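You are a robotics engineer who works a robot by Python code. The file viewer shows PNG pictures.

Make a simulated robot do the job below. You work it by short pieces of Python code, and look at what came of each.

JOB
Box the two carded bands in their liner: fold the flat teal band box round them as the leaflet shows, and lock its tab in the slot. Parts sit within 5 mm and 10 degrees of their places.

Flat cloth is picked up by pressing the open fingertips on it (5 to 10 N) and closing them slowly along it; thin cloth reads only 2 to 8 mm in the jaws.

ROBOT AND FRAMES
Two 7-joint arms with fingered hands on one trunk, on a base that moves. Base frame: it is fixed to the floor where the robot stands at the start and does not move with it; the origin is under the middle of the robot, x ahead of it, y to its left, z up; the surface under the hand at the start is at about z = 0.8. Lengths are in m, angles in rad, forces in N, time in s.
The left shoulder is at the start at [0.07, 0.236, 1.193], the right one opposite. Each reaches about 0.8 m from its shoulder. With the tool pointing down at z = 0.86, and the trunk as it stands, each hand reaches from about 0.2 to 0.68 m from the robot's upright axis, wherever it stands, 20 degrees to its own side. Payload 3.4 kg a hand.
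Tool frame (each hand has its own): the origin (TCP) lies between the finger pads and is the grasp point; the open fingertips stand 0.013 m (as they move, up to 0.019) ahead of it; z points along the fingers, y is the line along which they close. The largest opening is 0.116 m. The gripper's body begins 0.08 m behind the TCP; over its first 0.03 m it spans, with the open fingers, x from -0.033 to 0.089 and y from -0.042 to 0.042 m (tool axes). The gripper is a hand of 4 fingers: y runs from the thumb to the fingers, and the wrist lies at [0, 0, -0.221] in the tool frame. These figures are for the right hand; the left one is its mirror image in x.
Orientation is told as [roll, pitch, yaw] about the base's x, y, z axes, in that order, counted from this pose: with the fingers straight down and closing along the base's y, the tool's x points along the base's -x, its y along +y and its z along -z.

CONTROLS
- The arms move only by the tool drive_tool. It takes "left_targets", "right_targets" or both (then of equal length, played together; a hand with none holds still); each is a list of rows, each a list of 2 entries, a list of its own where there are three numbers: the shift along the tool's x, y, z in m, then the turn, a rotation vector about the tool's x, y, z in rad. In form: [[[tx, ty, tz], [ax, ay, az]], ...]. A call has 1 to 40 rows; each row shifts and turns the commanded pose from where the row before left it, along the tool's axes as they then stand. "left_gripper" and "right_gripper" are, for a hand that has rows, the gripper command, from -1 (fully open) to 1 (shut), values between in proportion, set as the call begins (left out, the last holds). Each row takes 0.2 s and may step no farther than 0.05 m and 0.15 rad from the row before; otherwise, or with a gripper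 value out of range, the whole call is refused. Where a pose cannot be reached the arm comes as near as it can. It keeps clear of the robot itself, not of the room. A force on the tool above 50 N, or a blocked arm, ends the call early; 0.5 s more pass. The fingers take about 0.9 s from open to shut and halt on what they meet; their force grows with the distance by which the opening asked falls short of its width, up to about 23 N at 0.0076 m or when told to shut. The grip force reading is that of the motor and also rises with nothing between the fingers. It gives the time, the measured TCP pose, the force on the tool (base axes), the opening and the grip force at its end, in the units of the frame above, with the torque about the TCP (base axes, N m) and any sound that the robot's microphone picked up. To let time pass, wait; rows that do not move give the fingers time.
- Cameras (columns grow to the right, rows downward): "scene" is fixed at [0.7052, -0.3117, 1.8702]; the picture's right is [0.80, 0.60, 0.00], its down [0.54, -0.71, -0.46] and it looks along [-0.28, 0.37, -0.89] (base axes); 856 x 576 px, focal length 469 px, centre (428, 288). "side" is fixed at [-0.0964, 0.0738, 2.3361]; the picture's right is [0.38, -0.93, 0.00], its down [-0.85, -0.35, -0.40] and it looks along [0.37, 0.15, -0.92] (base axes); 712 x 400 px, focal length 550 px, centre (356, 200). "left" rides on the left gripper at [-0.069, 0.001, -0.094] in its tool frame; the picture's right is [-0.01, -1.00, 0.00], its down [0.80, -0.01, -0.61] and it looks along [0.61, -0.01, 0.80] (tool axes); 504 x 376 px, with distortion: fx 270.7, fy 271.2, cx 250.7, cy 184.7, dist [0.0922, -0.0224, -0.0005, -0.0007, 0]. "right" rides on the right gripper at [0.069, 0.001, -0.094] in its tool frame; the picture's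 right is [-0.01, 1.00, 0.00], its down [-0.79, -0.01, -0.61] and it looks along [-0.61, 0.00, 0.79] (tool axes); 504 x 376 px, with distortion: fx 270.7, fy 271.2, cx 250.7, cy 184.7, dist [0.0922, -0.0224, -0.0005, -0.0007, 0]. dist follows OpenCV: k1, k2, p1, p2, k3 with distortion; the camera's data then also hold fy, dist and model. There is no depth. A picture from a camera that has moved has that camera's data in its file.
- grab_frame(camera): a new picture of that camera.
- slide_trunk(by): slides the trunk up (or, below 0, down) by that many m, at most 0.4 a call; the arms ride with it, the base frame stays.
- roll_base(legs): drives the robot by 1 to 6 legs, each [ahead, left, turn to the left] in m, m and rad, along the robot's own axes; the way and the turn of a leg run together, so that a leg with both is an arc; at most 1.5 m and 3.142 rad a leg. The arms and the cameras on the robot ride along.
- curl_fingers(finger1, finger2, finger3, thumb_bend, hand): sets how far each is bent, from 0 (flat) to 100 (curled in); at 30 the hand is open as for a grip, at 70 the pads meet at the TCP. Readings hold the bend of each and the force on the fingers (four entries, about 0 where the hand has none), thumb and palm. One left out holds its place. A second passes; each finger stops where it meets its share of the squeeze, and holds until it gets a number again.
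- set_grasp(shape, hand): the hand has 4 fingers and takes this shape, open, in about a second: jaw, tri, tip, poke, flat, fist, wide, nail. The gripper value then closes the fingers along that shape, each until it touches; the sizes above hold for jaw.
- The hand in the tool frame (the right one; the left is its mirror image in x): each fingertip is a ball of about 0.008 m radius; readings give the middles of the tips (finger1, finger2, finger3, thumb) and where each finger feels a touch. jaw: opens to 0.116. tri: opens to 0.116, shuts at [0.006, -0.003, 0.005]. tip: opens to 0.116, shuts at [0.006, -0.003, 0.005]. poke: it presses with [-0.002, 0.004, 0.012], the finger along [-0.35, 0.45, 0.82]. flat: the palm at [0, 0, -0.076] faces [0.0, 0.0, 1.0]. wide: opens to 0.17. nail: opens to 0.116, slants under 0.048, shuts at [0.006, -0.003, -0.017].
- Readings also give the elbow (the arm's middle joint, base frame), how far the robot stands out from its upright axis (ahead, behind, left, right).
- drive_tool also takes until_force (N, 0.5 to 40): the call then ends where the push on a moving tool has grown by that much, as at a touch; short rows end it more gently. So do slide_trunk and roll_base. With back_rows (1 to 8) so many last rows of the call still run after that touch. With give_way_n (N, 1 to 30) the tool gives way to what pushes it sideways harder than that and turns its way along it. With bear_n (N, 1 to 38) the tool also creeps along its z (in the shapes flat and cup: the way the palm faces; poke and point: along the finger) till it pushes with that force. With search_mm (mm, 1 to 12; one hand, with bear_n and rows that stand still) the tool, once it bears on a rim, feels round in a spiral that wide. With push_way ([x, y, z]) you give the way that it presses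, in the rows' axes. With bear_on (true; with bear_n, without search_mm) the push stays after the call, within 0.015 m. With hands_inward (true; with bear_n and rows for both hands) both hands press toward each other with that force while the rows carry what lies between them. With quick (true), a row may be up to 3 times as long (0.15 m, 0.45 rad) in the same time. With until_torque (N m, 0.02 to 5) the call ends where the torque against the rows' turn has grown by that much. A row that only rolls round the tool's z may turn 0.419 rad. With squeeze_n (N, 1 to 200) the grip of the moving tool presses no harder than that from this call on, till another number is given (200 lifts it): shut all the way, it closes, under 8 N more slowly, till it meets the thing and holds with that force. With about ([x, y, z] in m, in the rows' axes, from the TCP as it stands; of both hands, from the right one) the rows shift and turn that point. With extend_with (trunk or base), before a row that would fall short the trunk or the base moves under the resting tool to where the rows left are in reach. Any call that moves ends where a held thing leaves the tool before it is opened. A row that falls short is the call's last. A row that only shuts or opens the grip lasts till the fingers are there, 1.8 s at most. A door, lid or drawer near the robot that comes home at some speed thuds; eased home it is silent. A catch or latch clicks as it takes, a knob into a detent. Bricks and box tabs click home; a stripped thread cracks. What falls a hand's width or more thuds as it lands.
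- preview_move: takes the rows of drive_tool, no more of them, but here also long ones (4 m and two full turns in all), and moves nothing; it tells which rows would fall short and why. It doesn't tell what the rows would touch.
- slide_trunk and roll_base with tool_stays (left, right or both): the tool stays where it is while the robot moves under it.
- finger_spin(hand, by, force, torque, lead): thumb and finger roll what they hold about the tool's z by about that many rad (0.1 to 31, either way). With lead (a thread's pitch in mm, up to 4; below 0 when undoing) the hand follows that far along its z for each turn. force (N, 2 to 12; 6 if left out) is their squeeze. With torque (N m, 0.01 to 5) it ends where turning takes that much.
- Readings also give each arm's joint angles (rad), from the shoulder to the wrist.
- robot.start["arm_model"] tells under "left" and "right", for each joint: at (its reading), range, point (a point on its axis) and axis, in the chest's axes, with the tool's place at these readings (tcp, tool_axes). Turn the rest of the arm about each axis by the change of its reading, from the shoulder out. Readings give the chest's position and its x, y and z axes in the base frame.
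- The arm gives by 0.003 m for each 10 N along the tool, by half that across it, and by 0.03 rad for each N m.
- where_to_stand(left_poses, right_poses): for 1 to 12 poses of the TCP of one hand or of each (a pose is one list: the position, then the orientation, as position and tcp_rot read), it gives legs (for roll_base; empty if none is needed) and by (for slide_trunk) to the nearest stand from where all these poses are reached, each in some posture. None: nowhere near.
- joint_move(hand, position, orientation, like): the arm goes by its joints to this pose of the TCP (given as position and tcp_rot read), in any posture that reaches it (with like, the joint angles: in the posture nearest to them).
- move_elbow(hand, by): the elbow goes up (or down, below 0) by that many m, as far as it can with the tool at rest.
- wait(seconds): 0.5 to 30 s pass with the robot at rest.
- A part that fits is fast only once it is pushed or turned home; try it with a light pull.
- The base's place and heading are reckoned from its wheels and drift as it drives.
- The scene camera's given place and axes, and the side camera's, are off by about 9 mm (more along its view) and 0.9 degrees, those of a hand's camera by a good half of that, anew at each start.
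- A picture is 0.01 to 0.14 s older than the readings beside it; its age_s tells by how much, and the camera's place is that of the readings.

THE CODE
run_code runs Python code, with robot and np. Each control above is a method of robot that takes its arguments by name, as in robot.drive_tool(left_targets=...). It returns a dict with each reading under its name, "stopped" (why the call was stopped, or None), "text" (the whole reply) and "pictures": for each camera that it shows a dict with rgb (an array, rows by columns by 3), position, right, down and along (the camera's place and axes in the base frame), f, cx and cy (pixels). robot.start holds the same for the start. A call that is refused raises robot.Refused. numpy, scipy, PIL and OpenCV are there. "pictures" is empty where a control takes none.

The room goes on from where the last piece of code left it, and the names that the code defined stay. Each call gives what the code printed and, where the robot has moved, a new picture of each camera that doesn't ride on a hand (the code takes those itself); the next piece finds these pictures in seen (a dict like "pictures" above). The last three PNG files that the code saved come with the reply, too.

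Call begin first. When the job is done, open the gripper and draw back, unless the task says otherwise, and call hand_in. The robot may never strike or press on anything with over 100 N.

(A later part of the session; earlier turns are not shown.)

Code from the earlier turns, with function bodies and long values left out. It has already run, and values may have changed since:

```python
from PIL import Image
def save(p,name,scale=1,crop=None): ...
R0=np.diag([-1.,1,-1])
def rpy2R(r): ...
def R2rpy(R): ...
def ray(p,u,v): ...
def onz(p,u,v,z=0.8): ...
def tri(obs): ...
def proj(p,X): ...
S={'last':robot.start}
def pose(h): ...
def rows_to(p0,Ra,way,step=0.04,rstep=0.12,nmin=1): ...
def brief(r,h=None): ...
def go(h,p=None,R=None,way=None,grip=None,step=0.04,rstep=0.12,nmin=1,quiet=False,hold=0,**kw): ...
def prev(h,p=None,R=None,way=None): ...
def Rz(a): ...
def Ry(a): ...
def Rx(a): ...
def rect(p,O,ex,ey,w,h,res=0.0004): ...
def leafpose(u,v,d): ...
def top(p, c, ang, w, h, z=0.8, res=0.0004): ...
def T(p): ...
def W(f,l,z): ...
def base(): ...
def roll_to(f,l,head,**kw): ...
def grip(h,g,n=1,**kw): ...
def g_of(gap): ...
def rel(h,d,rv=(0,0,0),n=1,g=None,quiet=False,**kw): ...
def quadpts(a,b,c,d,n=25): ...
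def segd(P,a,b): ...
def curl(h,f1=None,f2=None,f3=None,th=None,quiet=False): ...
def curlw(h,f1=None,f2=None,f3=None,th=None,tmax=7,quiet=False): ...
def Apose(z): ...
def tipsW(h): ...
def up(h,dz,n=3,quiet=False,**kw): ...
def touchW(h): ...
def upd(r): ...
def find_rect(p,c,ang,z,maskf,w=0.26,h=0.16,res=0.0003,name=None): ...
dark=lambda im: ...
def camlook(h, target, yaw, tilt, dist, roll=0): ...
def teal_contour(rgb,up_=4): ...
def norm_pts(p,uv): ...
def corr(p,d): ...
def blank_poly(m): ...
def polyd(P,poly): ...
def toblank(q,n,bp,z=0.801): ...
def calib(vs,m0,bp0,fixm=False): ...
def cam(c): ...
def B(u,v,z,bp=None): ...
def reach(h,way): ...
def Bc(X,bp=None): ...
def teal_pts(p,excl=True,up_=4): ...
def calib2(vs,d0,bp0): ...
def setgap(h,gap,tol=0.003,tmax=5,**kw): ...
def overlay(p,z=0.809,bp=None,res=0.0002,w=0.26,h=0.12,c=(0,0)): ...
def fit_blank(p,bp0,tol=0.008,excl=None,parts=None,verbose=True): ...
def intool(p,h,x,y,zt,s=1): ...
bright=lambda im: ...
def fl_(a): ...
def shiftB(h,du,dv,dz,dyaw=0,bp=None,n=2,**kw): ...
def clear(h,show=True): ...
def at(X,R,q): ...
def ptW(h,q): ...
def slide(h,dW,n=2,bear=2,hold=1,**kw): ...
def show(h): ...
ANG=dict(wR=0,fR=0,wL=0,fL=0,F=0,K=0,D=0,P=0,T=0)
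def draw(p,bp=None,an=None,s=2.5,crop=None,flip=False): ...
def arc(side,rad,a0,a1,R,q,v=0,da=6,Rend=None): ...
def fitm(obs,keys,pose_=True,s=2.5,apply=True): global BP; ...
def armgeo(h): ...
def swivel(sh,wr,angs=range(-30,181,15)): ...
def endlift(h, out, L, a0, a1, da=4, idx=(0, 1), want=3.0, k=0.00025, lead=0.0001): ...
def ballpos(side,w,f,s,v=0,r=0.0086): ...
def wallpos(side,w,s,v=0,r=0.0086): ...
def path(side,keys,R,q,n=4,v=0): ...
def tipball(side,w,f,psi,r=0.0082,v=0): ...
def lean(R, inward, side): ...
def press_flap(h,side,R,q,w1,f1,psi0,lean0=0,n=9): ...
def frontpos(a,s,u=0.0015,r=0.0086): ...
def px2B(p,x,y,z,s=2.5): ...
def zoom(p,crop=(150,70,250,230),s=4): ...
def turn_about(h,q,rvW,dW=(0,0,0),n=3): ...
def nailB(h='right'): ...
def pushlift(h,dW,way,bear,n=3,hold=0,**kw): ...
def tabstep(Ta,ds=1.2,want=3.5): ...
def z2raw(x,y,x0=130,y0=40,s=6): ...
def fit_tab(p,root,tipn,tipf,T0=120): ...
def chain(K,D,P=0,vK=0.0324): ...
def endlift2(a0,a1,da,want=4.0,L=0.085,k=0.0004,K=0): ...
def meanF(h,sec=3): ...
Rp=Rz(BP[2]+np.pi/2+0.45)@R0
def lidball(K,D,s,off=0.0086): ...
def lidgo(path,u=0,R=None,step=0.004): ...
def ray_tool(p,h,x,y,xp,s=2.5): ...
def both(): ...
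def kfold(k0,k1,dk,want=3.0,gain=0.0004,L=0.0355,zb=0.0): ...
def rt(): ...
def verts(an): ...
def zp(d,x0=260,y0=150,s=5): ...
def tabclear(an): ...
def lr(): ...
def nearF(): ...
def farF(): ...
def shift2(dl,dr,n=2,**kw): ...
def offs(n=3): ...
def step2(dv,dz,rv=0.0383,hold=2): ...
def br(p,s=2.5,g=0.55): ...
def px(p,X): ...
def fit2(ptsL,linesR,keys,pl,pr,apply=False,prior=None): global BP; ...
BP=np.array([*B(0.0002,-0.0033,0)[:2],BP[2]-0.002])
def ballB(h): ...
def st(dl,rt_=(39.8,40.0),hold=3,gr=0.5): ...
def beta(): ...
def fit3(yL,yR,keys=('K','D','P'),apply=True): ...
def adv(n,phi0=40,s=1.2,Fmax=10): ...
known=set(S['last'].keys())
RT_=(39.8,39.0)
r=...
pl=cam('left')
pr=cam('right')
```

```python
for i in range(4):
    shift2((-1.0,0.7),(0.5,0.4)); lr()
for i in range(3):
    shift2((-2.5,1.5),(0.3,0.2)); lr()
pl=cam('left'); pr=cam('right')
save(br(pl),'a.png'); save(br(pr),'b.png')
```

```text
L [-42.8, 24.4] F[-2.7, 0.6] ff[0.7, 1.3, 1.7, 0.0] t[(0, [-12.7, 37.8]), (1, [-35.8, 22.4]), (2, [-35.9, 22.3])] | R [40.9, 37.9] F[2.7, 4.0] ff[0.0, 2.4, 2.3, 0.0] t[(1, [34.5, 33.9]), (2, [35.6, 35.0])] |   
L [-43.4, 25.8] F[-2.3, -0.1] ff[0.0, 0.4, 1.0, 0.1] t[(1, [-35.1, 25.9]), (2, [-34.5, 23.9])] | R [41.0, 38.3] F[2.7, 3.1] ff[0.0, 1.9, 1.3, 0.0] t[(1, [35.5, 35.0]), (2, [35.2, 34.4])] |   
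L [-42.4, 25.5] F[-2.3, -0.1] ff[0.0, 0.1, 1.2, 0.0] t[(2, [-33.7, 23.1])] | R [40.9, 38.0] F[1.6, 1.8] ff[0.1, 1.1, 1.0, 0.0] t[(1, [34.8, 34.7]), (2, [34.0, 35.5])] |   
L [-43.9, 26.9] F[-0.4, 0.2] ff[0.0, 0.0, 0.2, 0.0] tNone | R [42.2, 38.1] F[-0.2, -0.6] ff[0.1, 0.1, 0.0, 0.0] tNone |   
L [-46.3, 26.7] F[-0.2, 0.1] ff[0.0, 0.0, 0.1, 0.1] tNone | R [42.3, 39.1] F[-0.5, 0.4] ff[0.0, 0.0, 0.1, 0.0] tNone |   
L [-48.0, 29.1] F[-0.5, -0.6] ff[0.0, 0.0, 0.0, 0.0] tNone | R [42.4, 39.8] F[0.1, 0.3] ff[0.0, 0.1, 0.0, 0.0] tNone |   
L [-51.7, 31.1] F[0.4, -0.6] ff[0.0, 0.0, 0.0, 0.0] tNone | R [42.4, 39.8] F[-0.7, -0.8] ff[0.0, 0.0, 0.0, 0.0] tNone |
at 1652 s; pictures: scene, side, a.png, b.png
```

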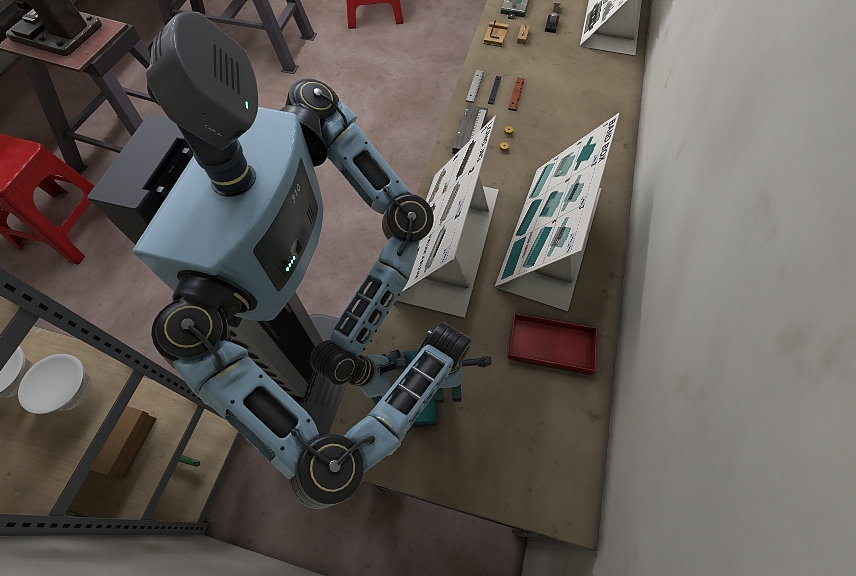

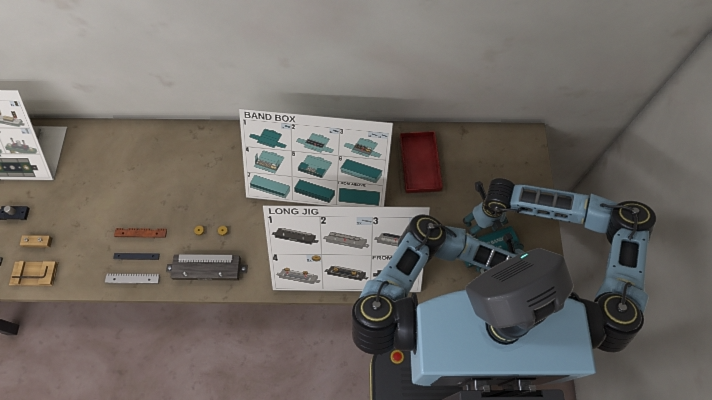

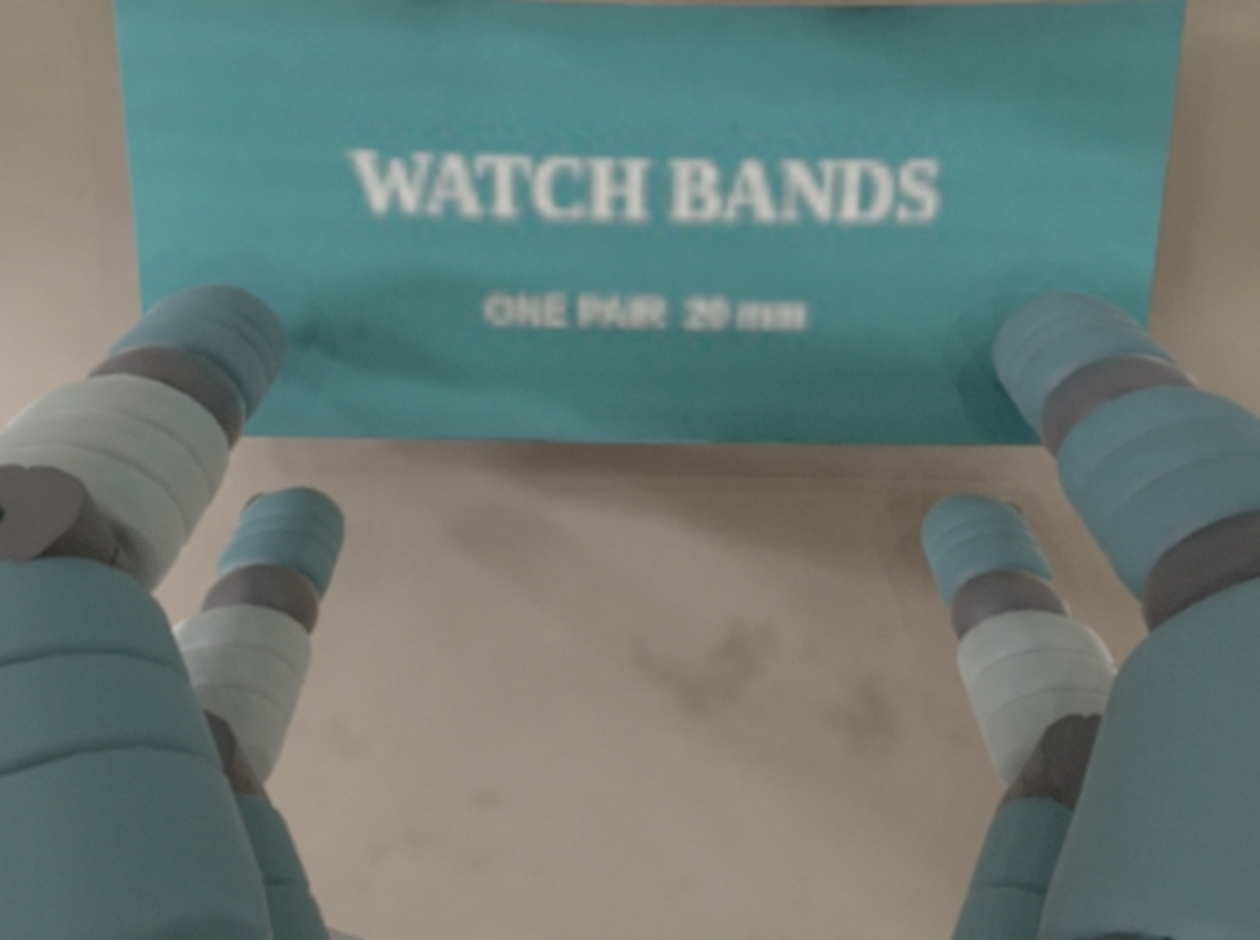

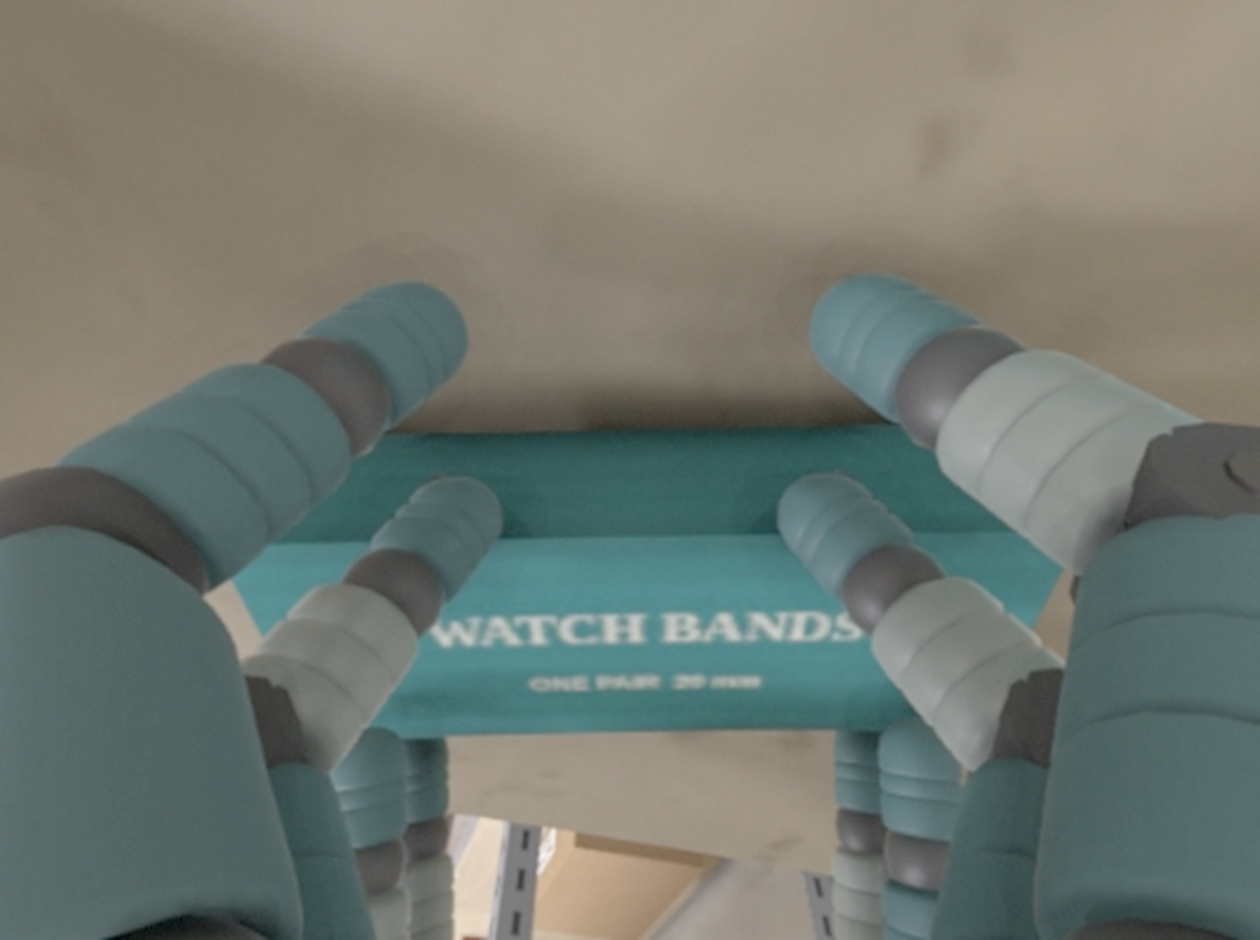

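```python
ANG.update(K=90,D=90,P=89,F=90,T=95)
shift2((-8,8),(6,10),n=2)
shift2((-15,25),(15,70),n=4); lr(); clear('left'); clear('right')
```

```text
L [-73.0, 59.0] F[-0.4, 0.4] ff[0.0, 0.0, 0.1, 0.0] tNone | R [63.3, 121.2] F[0.3, 0.9] ff[0.1, 0.0, 0.0, 0.0] tNone |   
left clear {'jig': (0.047, 'elbow'), 'bb': (0.268, 'elbow'), 'wallR': (0.352, 'wrist'), 'wallB': (0.435, 'f3')} elbow [ 0.359 -0.055  1.12 ] tcp [ 0.386 -0.307  0.873]
right clear {'jig': (0.139, 'hand'), 'bb': (0.24, 'cam'), 'wallR': (0.163, 'elbow'), 'wallB': (0.257, 'cam')} elbow [ 0.385 -0.529  1.19 ] tcp [ 0.519 -0.26   0.926]
at 1654 s; pictures: scene, side
```

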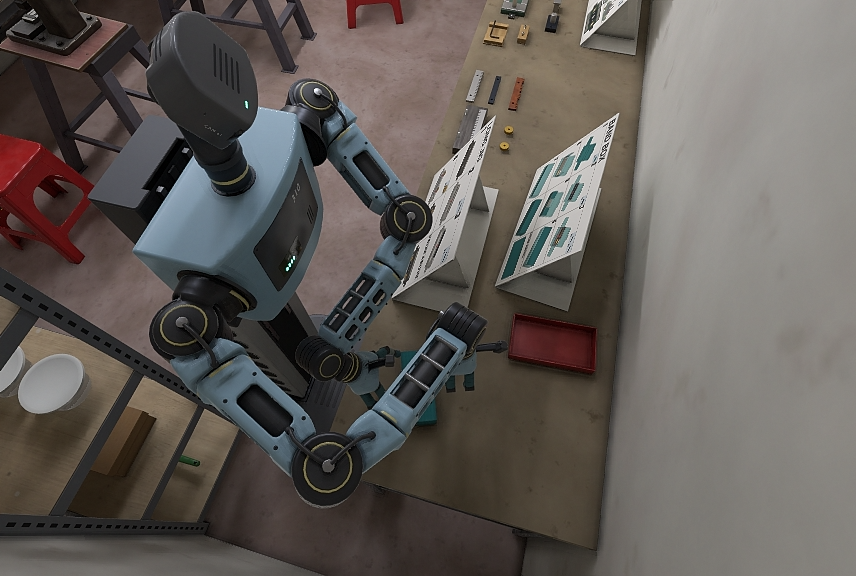

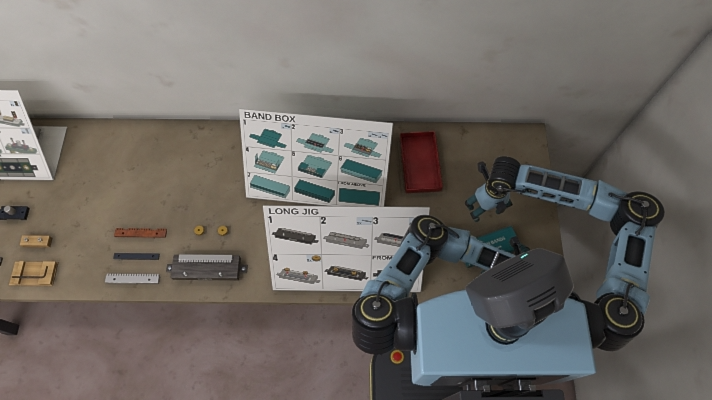

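```python
go('left',B(0.03,-0.11,0.895),Rz(BP[2]+0.2)@R0@Ry(-0.25),grip=-1); clear('left')
go('left',B(0.04,-0.13,0.89),Rz(BP[2]+0.6)@R0); clear('left')
go('left',B(0.04,-0.13,0.89),Rz(BP[2]+0.9)@R0); clear('left')
```

```text
L t 1655.5 p [0.4172, -0.1548, 0.8966] rpy [-0.002, -0.252, 0.918] F [-0.5, 0.9, -0.2] gap 0.1161 gf 0.1 ff [0.0, 0.0, 0.1, 0.1, 0.0, 0.0]
left clear {'jig': (0.033, 'elbow'), 'bb': (0.251, 'elbow'), 'wallR': (0.371, 'wrist'), 'wallB': (0.438, 'elbow')} elbow [ 0.366 -0.033  1.106] tcp [ 0.33  -0.299  0.897]
L t 1656.8 p [0.3936, -0.1586, 0.8894] rpy [0.0, -0.002, 1.324] F [-0.8, 0.8, -0.3] gap 0.1161 gf 0.0 ff [0.0, 0.0, 0.0, 0.1, 0.1, 0.0]
left clear {'jig': (0.029, 'elbow'), 'bb': (0.244, 'elbow'), 'wallR': (0.4, 'f2'), 'wallB': (0.45, 'elbow')} elbow [0.354 0.003 1.076] tcp [ 0.306 -0.294  0.889]
L t 1658.0 p [0.3955, -0.1595, 0.889] rpy [0.003, -0.004, 1.621] F [0.9, 0.1, -0.3] gap 0.1161 gf 0.0 ff [0.0, 0.0, 0.0, 0.0, 0.0, 0.1]
left clear {'jig': (0.029, 'elbow'), 'bb': (0.244, 'elbow'), 'wallR': (0.402, 'wrist'), 'wallB': (0.45, 'elbow')} elbow [0.354 0.003 1.076] tcp [ 0.308 -0.295  0.889]
at 1658 s; pictures: scene, side
```

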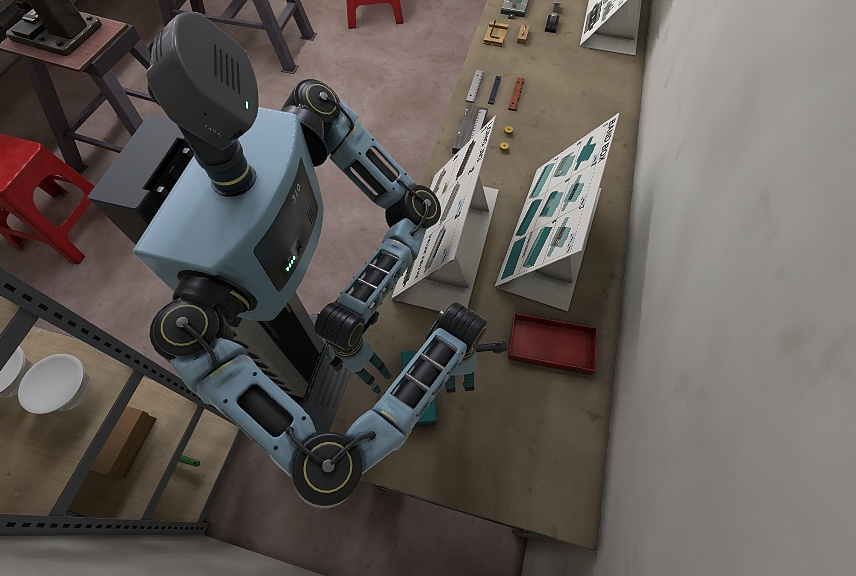

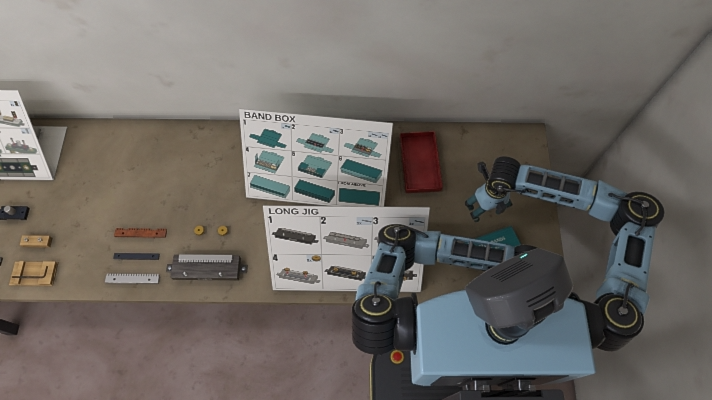

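```python
upd(robot.move_elbow(hand='left',by=0.12)); clear('left')
Rw=Rz(BP[2]+np.pi/2+0.5)@R0
go('left',B(0.045,-0.135,0.885),Rz(BP[2]+1.5)@R0); c=clear('left')
if c<0.035: upd(robot.move_elbow(hand='left',by=0.1)); clear('left')
go('left',B(0.05,-0.14,0.86),Rw); clear('left')
pl=cam('left'); save(br(pl),'a.png'); save(draw(pl),'b.png')
```

```text
left clear {'jig': (0.065, 'elbow'), 'bb': (0.259, 'elbow'), 'wallR': (0.403, 'wrist'), 'wallB': (0.405, 'elbow')} elbow [ 0.399 -0.015  1.191] tcp [ 0.306 -0.296  0.89 ]
L t 1660.8 p [0.3878, -0.1592, 0.8841] rpy [0.001, -0.002, 2.222] F [-0.1, -0.7, 0.5] gap 0.1161 gf 0.0 ff [0.0, 0.0, 0.0, 0.0, 0.1, 0.0]
left clear {'jig': (0.058, 'elbow'), 'bb': (0.254, 'elbow'), 'wallR': (0.406, 'wrist'), 'wallB': (0.404, 'elbow')} elbow [ 0.4   -0.013  1.182] tcp [ 0.301 -0.292  0.884]
L t 1662.4 p [0.3791, -0.1573, 0.8597] rpy [0.001, -0.005, 2.789] F [0.2, 0.1, -0.2] gap 0.1161 gf 0.0 ff [0.1, 0.0, 0.0, 0.1, 0.0, 0.0]
left clear {'jig': (0.042, 'elbow'), 'bb': (0.248, 'elbow'), 'wallR': (0.399, 'f1'), 'wallB': (0.411, 'elbow')} elbow [ 0.393 -0.011  1.158] tcp [ 0.293 -0.287  0.86 ]
at 1662 s; pictures: scene, side, a.png, b.png
```

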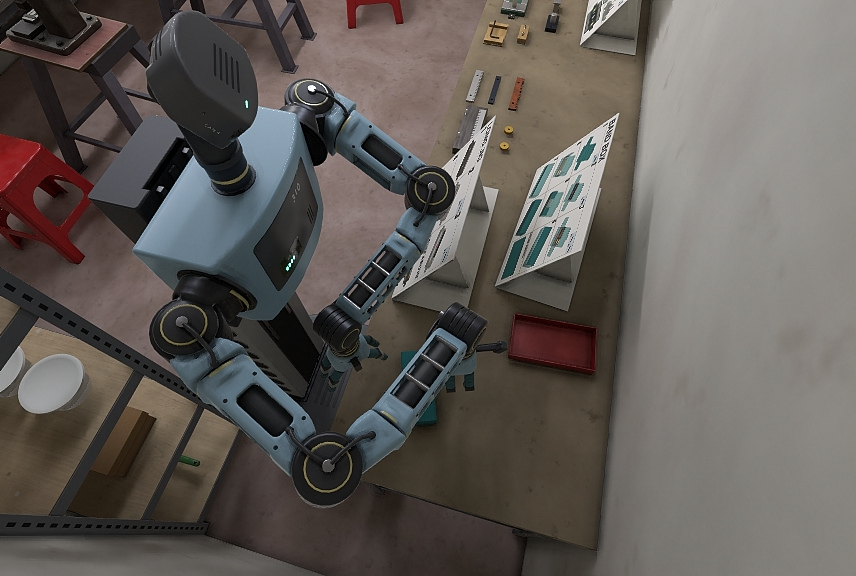

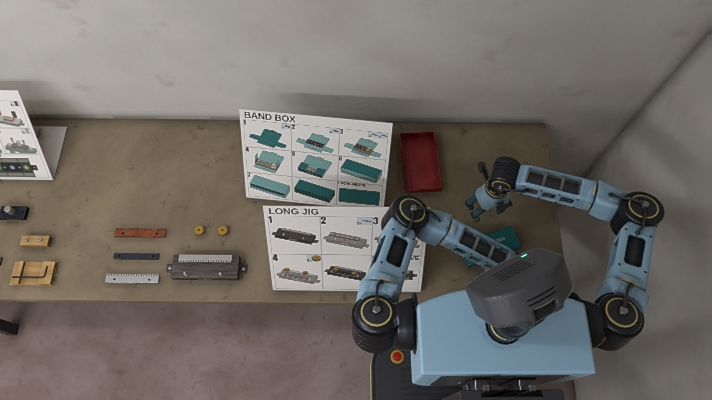

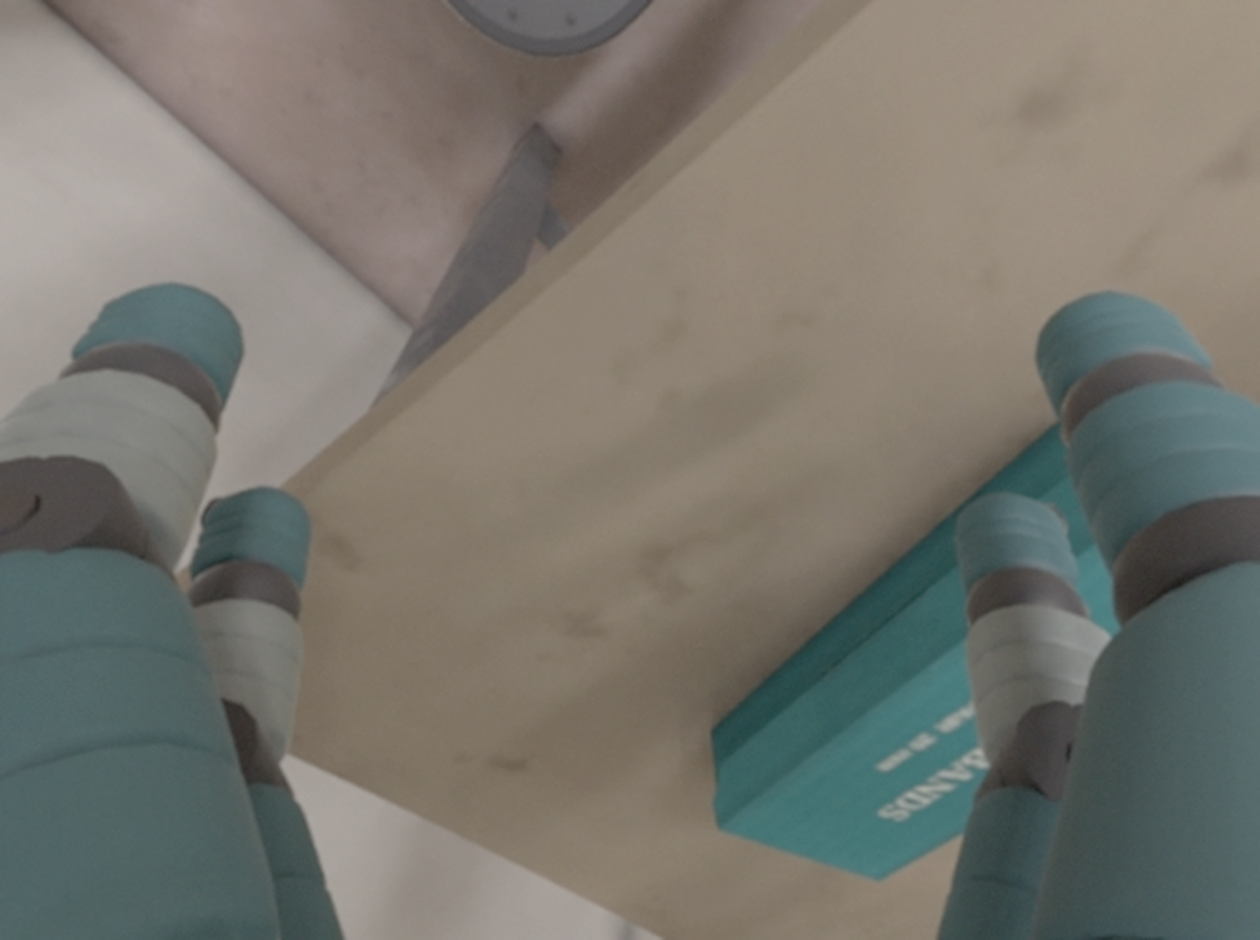

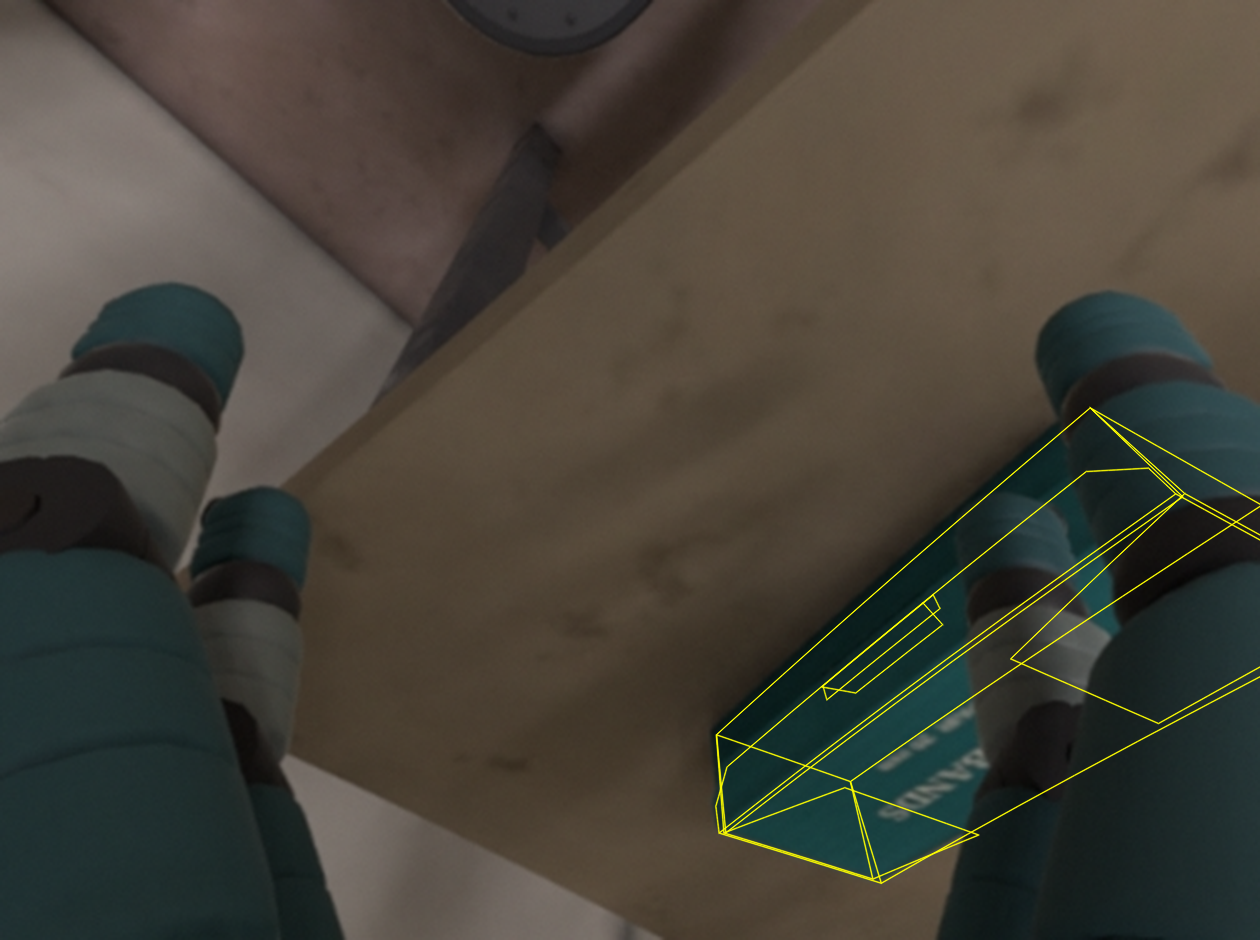

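```python
ims=[cam('left')['rgb'].astype(float) for i in range(4)]
im=np.mean(ims,0); c=Image.fromarray(im.astype('u1')).crop((270,160,450,360)); c=np.array(c.resize((c.width*6,c.height*6),Image.LANCZOS)).astype(float)
c=(255*np.clip(c/140,0,1)**0.55).astype('u1'); save(np.ascontiguousarray(c[::-1,::-1]),'a.png')
ps=cam('side'); save(ps,'b.png',7,crop=(235,100,400,215))
```

```text
at 1662 s; pictures: a.png, b.png
```

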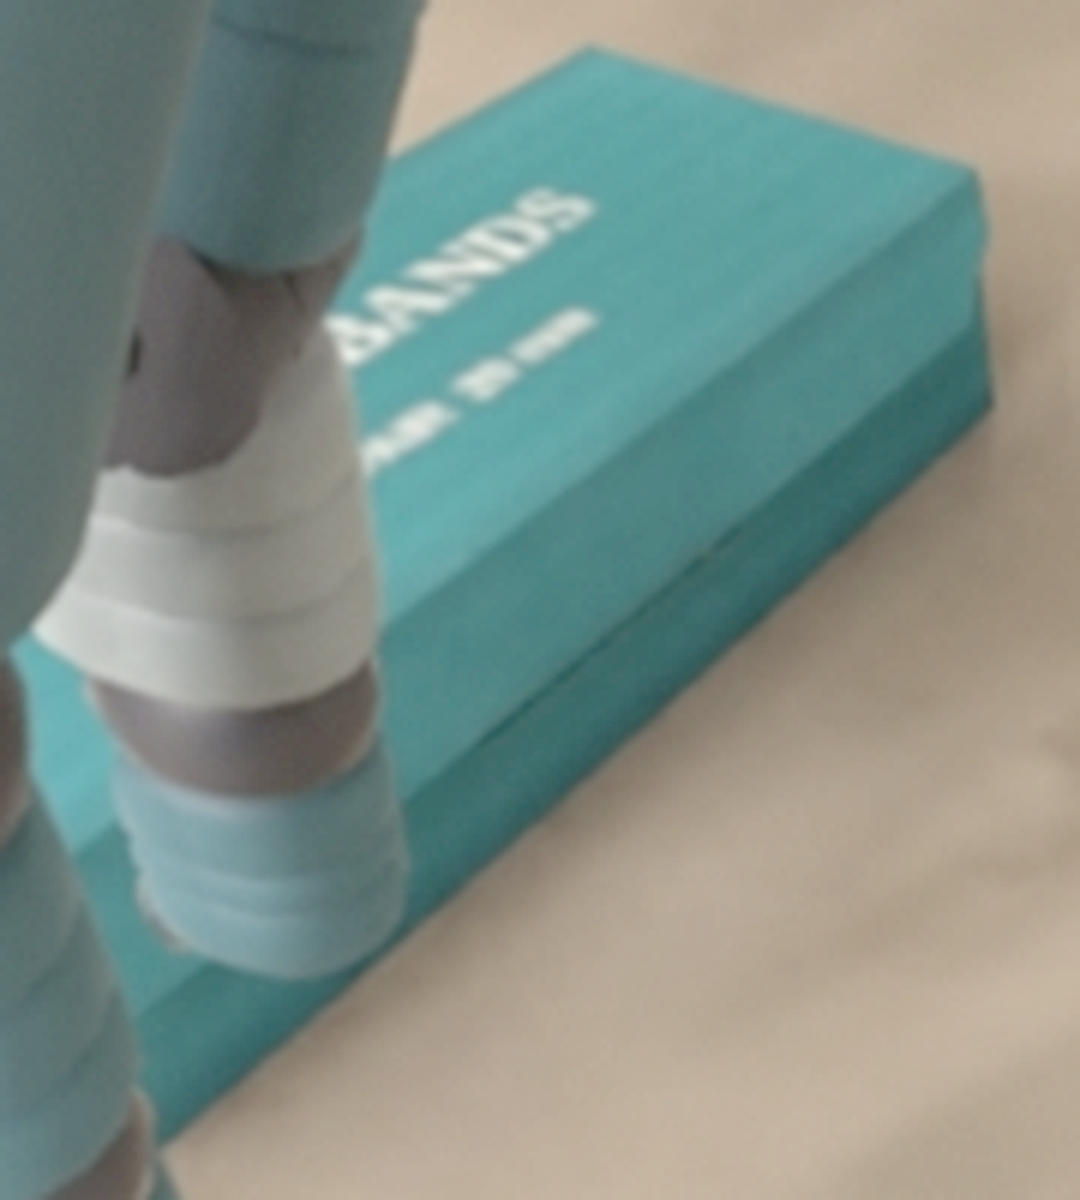

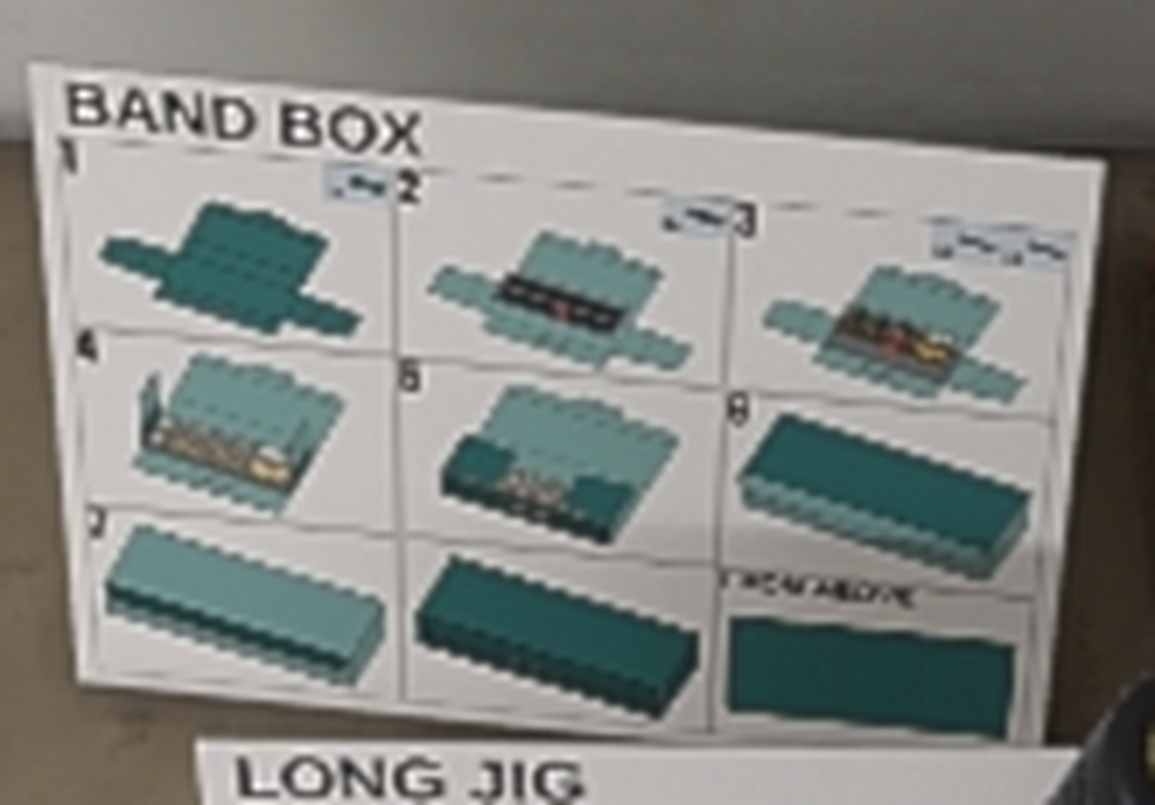

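```python
go('left',B(0.05,-0.15,0.93),Rz(BP[2]+1.5)@R0); clear('left')
go('left',B(0.08,-0.18,0.96),Rp); clear('left')
print('box now',T(B(0,0,0.8)),'heading',BP[2])
Rg=Rz(BP[2]-np.pi/2)@R0
tgt=W(0.531,-0.30,0.8); print(tgt,Bc(tgt))
print(reach('right',[(B(0,0.03,0.93),Rz(BP[2]+np.pi+0.8)@R0),(B(0,-0.001,0.92),Rg),(B(0,-0.001,0.829),Rg),(tgt+[0,0,0.029],Rg)]))
```

```text
L t 1664.0 p [0.3721, -0.1662, 0.9304] rpy [0.001, 0.004, 2.222] F [-1.2, -0.3, 0.4] gap 0.1161 gf 0.0 ff [0.0, 0.0, 0.0, 0.0, 0.1, 0.1]
left clear {'jig': (0.07, 'elbow'), 'bb': (0.259, 'elbow'), 'wallR': (0.406, 'wrist'), 'wallB': (0.402, 'elbow')} elbow [ 0.402 -0.016  1.198] tcp [ 0.284 -0.293  0.93 ]
L t 1665.4 p [0.3403, -0.1641, 0.9525] rpy [-0.005, 0.001, 2.62] F [0.0, 0.0, -0.8] gap 0.1161 gf 0.1 ff [0.1, 0.1, 0.1, 0.0, 0.1, 0.0]
  >> left hand out of reach, approached as far as the arm can: row 5 (row 5: the arm would meet the robot's body; short by 0.01 m and 0.105 rad)
left clear {'jig': (0.074, 'elbow'), 'bb': (0.261, 'elbow'), 'wallR': (0.413, 'f1'), 'wallB': (0.402, 'elbow')} elbow [ 0.402 -0.013  1.202] tcp [ 0.255 -0.279  0.952]
box now [ 0.442 -0.289  0.8  ] heading 0.7216975976147166
[ 0.6045 -0.0809  0.8   ] [-0.0398  0.0799  0.8   ]
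True
at 1665 s; pictures: scene, side
```

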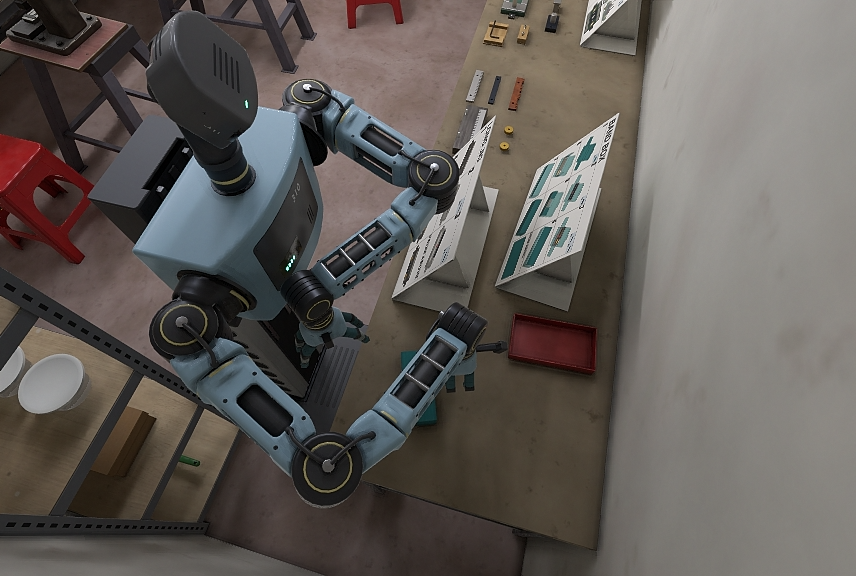

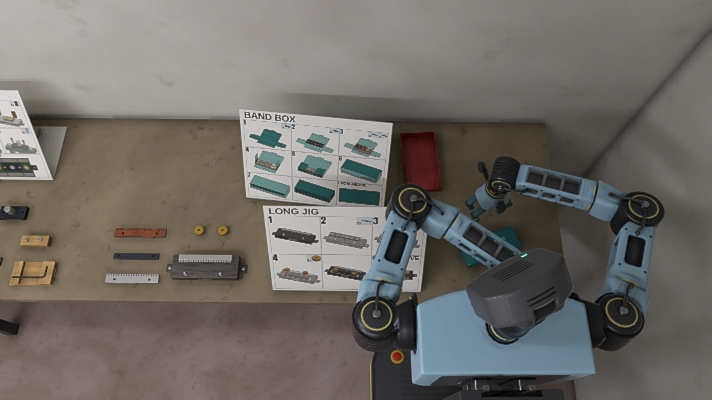

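```python
go('left',B(0.08,-0.16,0.96),Rz(BP[2]+1.6)@R0); clear('left')
go('right',way=[(B(0,0.04,0.93),Rz(BP[2]+np.pi+0.8)@R0),(B(0,-0.001,0.92),Rg)],grip=-1); clear('right')
pr=cam('right'); save(draw(pr),'a.png'); print(Bc(tipsW('right'))*1000)
```

```text
L t 1666.5 p [0.3471, -0.1489, 0.9611] rpy [-0.001, -0.003, 2.321] F [0.7, 0.9, 0.1] gap 0.1161 gf 0.0 ff [0.0, 0.0, 0.1, 0.1, 0.0, 0.0]
left clear {'jig': (0.077, 'elbow'), 'bb': (0.257, 'elbow'), 'wallR': (0.43, 'wrist'), 'wallB': (0.395, 'elbow')} elbow [ 0.409 -0.     1.209] tcp [ 0.267 -0.267  0.961]
R t 1669.8 p [0.5156, -0.1044, 0.9211] rpy [-0.003, 0.002, -0.846] F [0.4, 0.2, 0.2] gap 0.1155 gf 0.0 ff [0.0, 0.0, 0.0, 0.0, 0.1, 0.0]
right clear {'jig': (0.118, 'cam'), 'bb': (0.289, 'f0'), 'wallR': (0.115, 'elbow'), 'wallB': (0.352, 'f1')} elbow [ 0.358 -0.577  1.199] tcp [ 0.44  -0.289  0.921]
[[ 19.2611  63.5874 917.5376]
 [-18.3402  63.2039 917.4639]
 [-17.7458 -68.4025 916.3607]
 [ 18.956  -68.1174 916.0329]]
at 1670 s; pictures: scene, side, a.png
```

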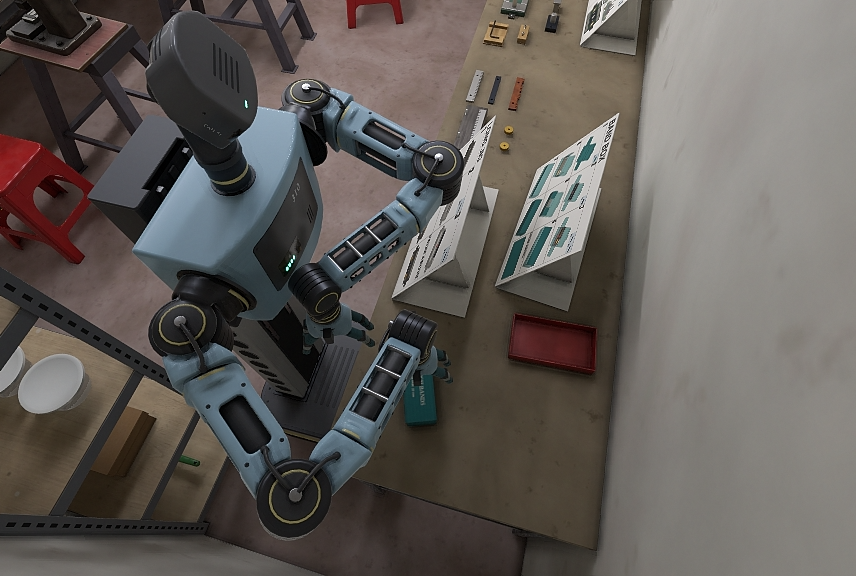

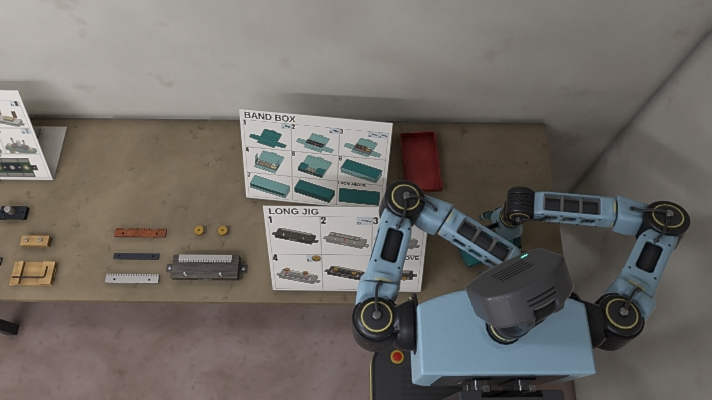

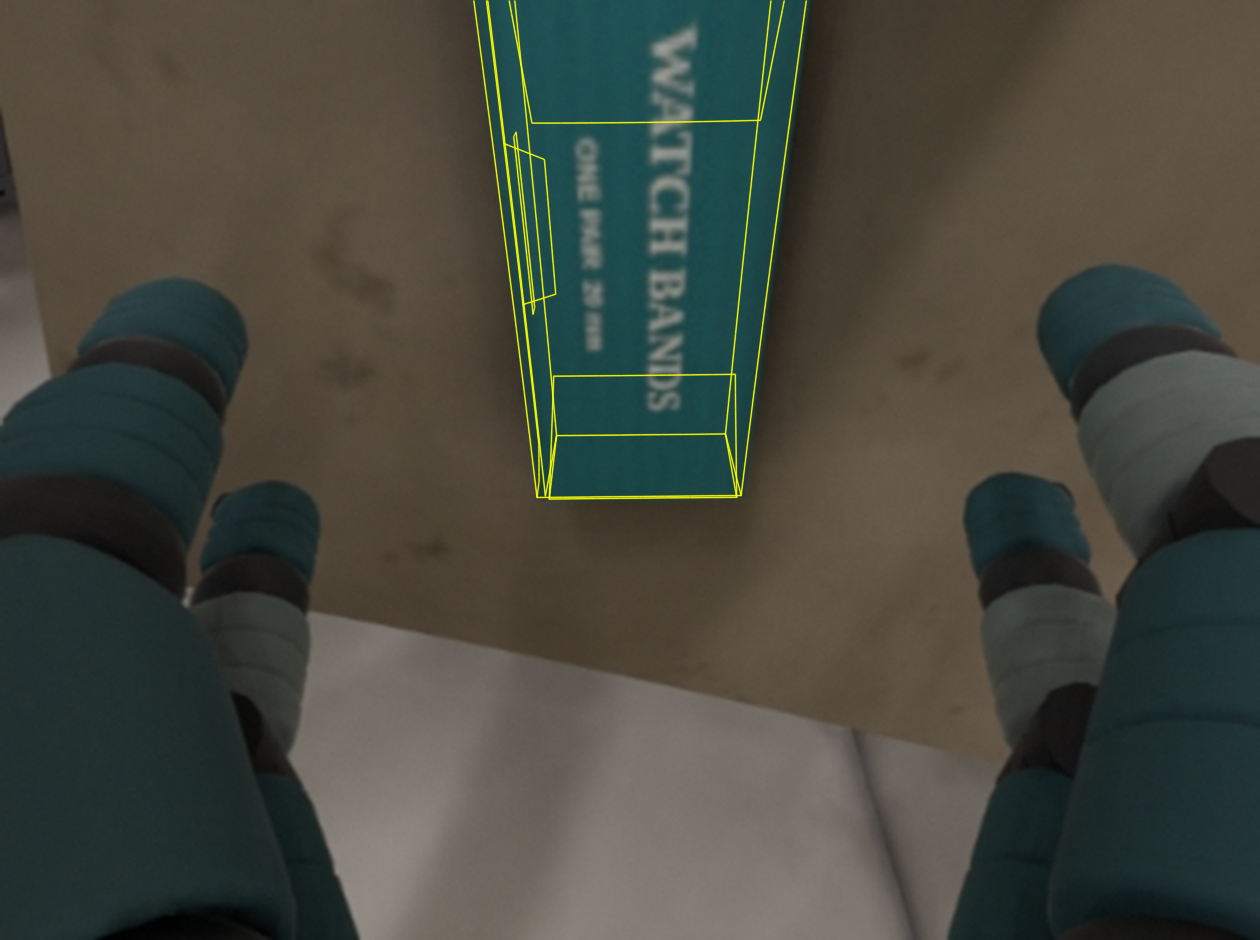

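```python
go('right',B(0,-0.001,0.86),Rg,quiet=True); go('right',B(0,-0.001,0.831),Rg,step=0.01,until_force=4); clear('right')
r=grip('right',1,n=1,squeeze_n=3); r=grip('right',1,n=4,squeeze_n=3); brief(r,'right'); print(Bc(tipsW('right'))*1000, r['right_finger_gap'])
pr=cam('right'); save(br(pr),'a.png')
```

```text
R t 1672.5 p [0.5177, -0.1063, 0.8296] rpy [-0.007, 0.002, -0.843] F [-0.2, 0.3, -0.8] gap 0.1155 gf 0.0 ff [0.0, 0.0, 0.0, 0.1, 0.1, 0.0]
right clear {'jig': (0.124, 'cam'), 'bb': (0.285, 'f0'), 'wallR': (0.133, 'elbow'), 'wallB': (0.351, 'f1')} elbow [ 0.356 -0.559  1.165] tcp [ 0.441 -0.291  0.83 ]
R t 1676.2 p [0.5178, -0.1062, 0.8296] rpy [-0.004, 0.005, -0.848] F [0.7, 0.6, 0.1] gap 0.0678 gf 3.1 ff [2.0, 2.2, 1.9, 0.0, 1.6, 0.0]
[[ 16.9157  39.7755 824.6253]
 [-20.8861  40.0191 824.9355]
 [-19.9759 -42.9837 824.6725]
 [ 15.9216 -43.0216 825.252 ]] 0.0678
at 1676 s; pictures: scene, side, a.png
```

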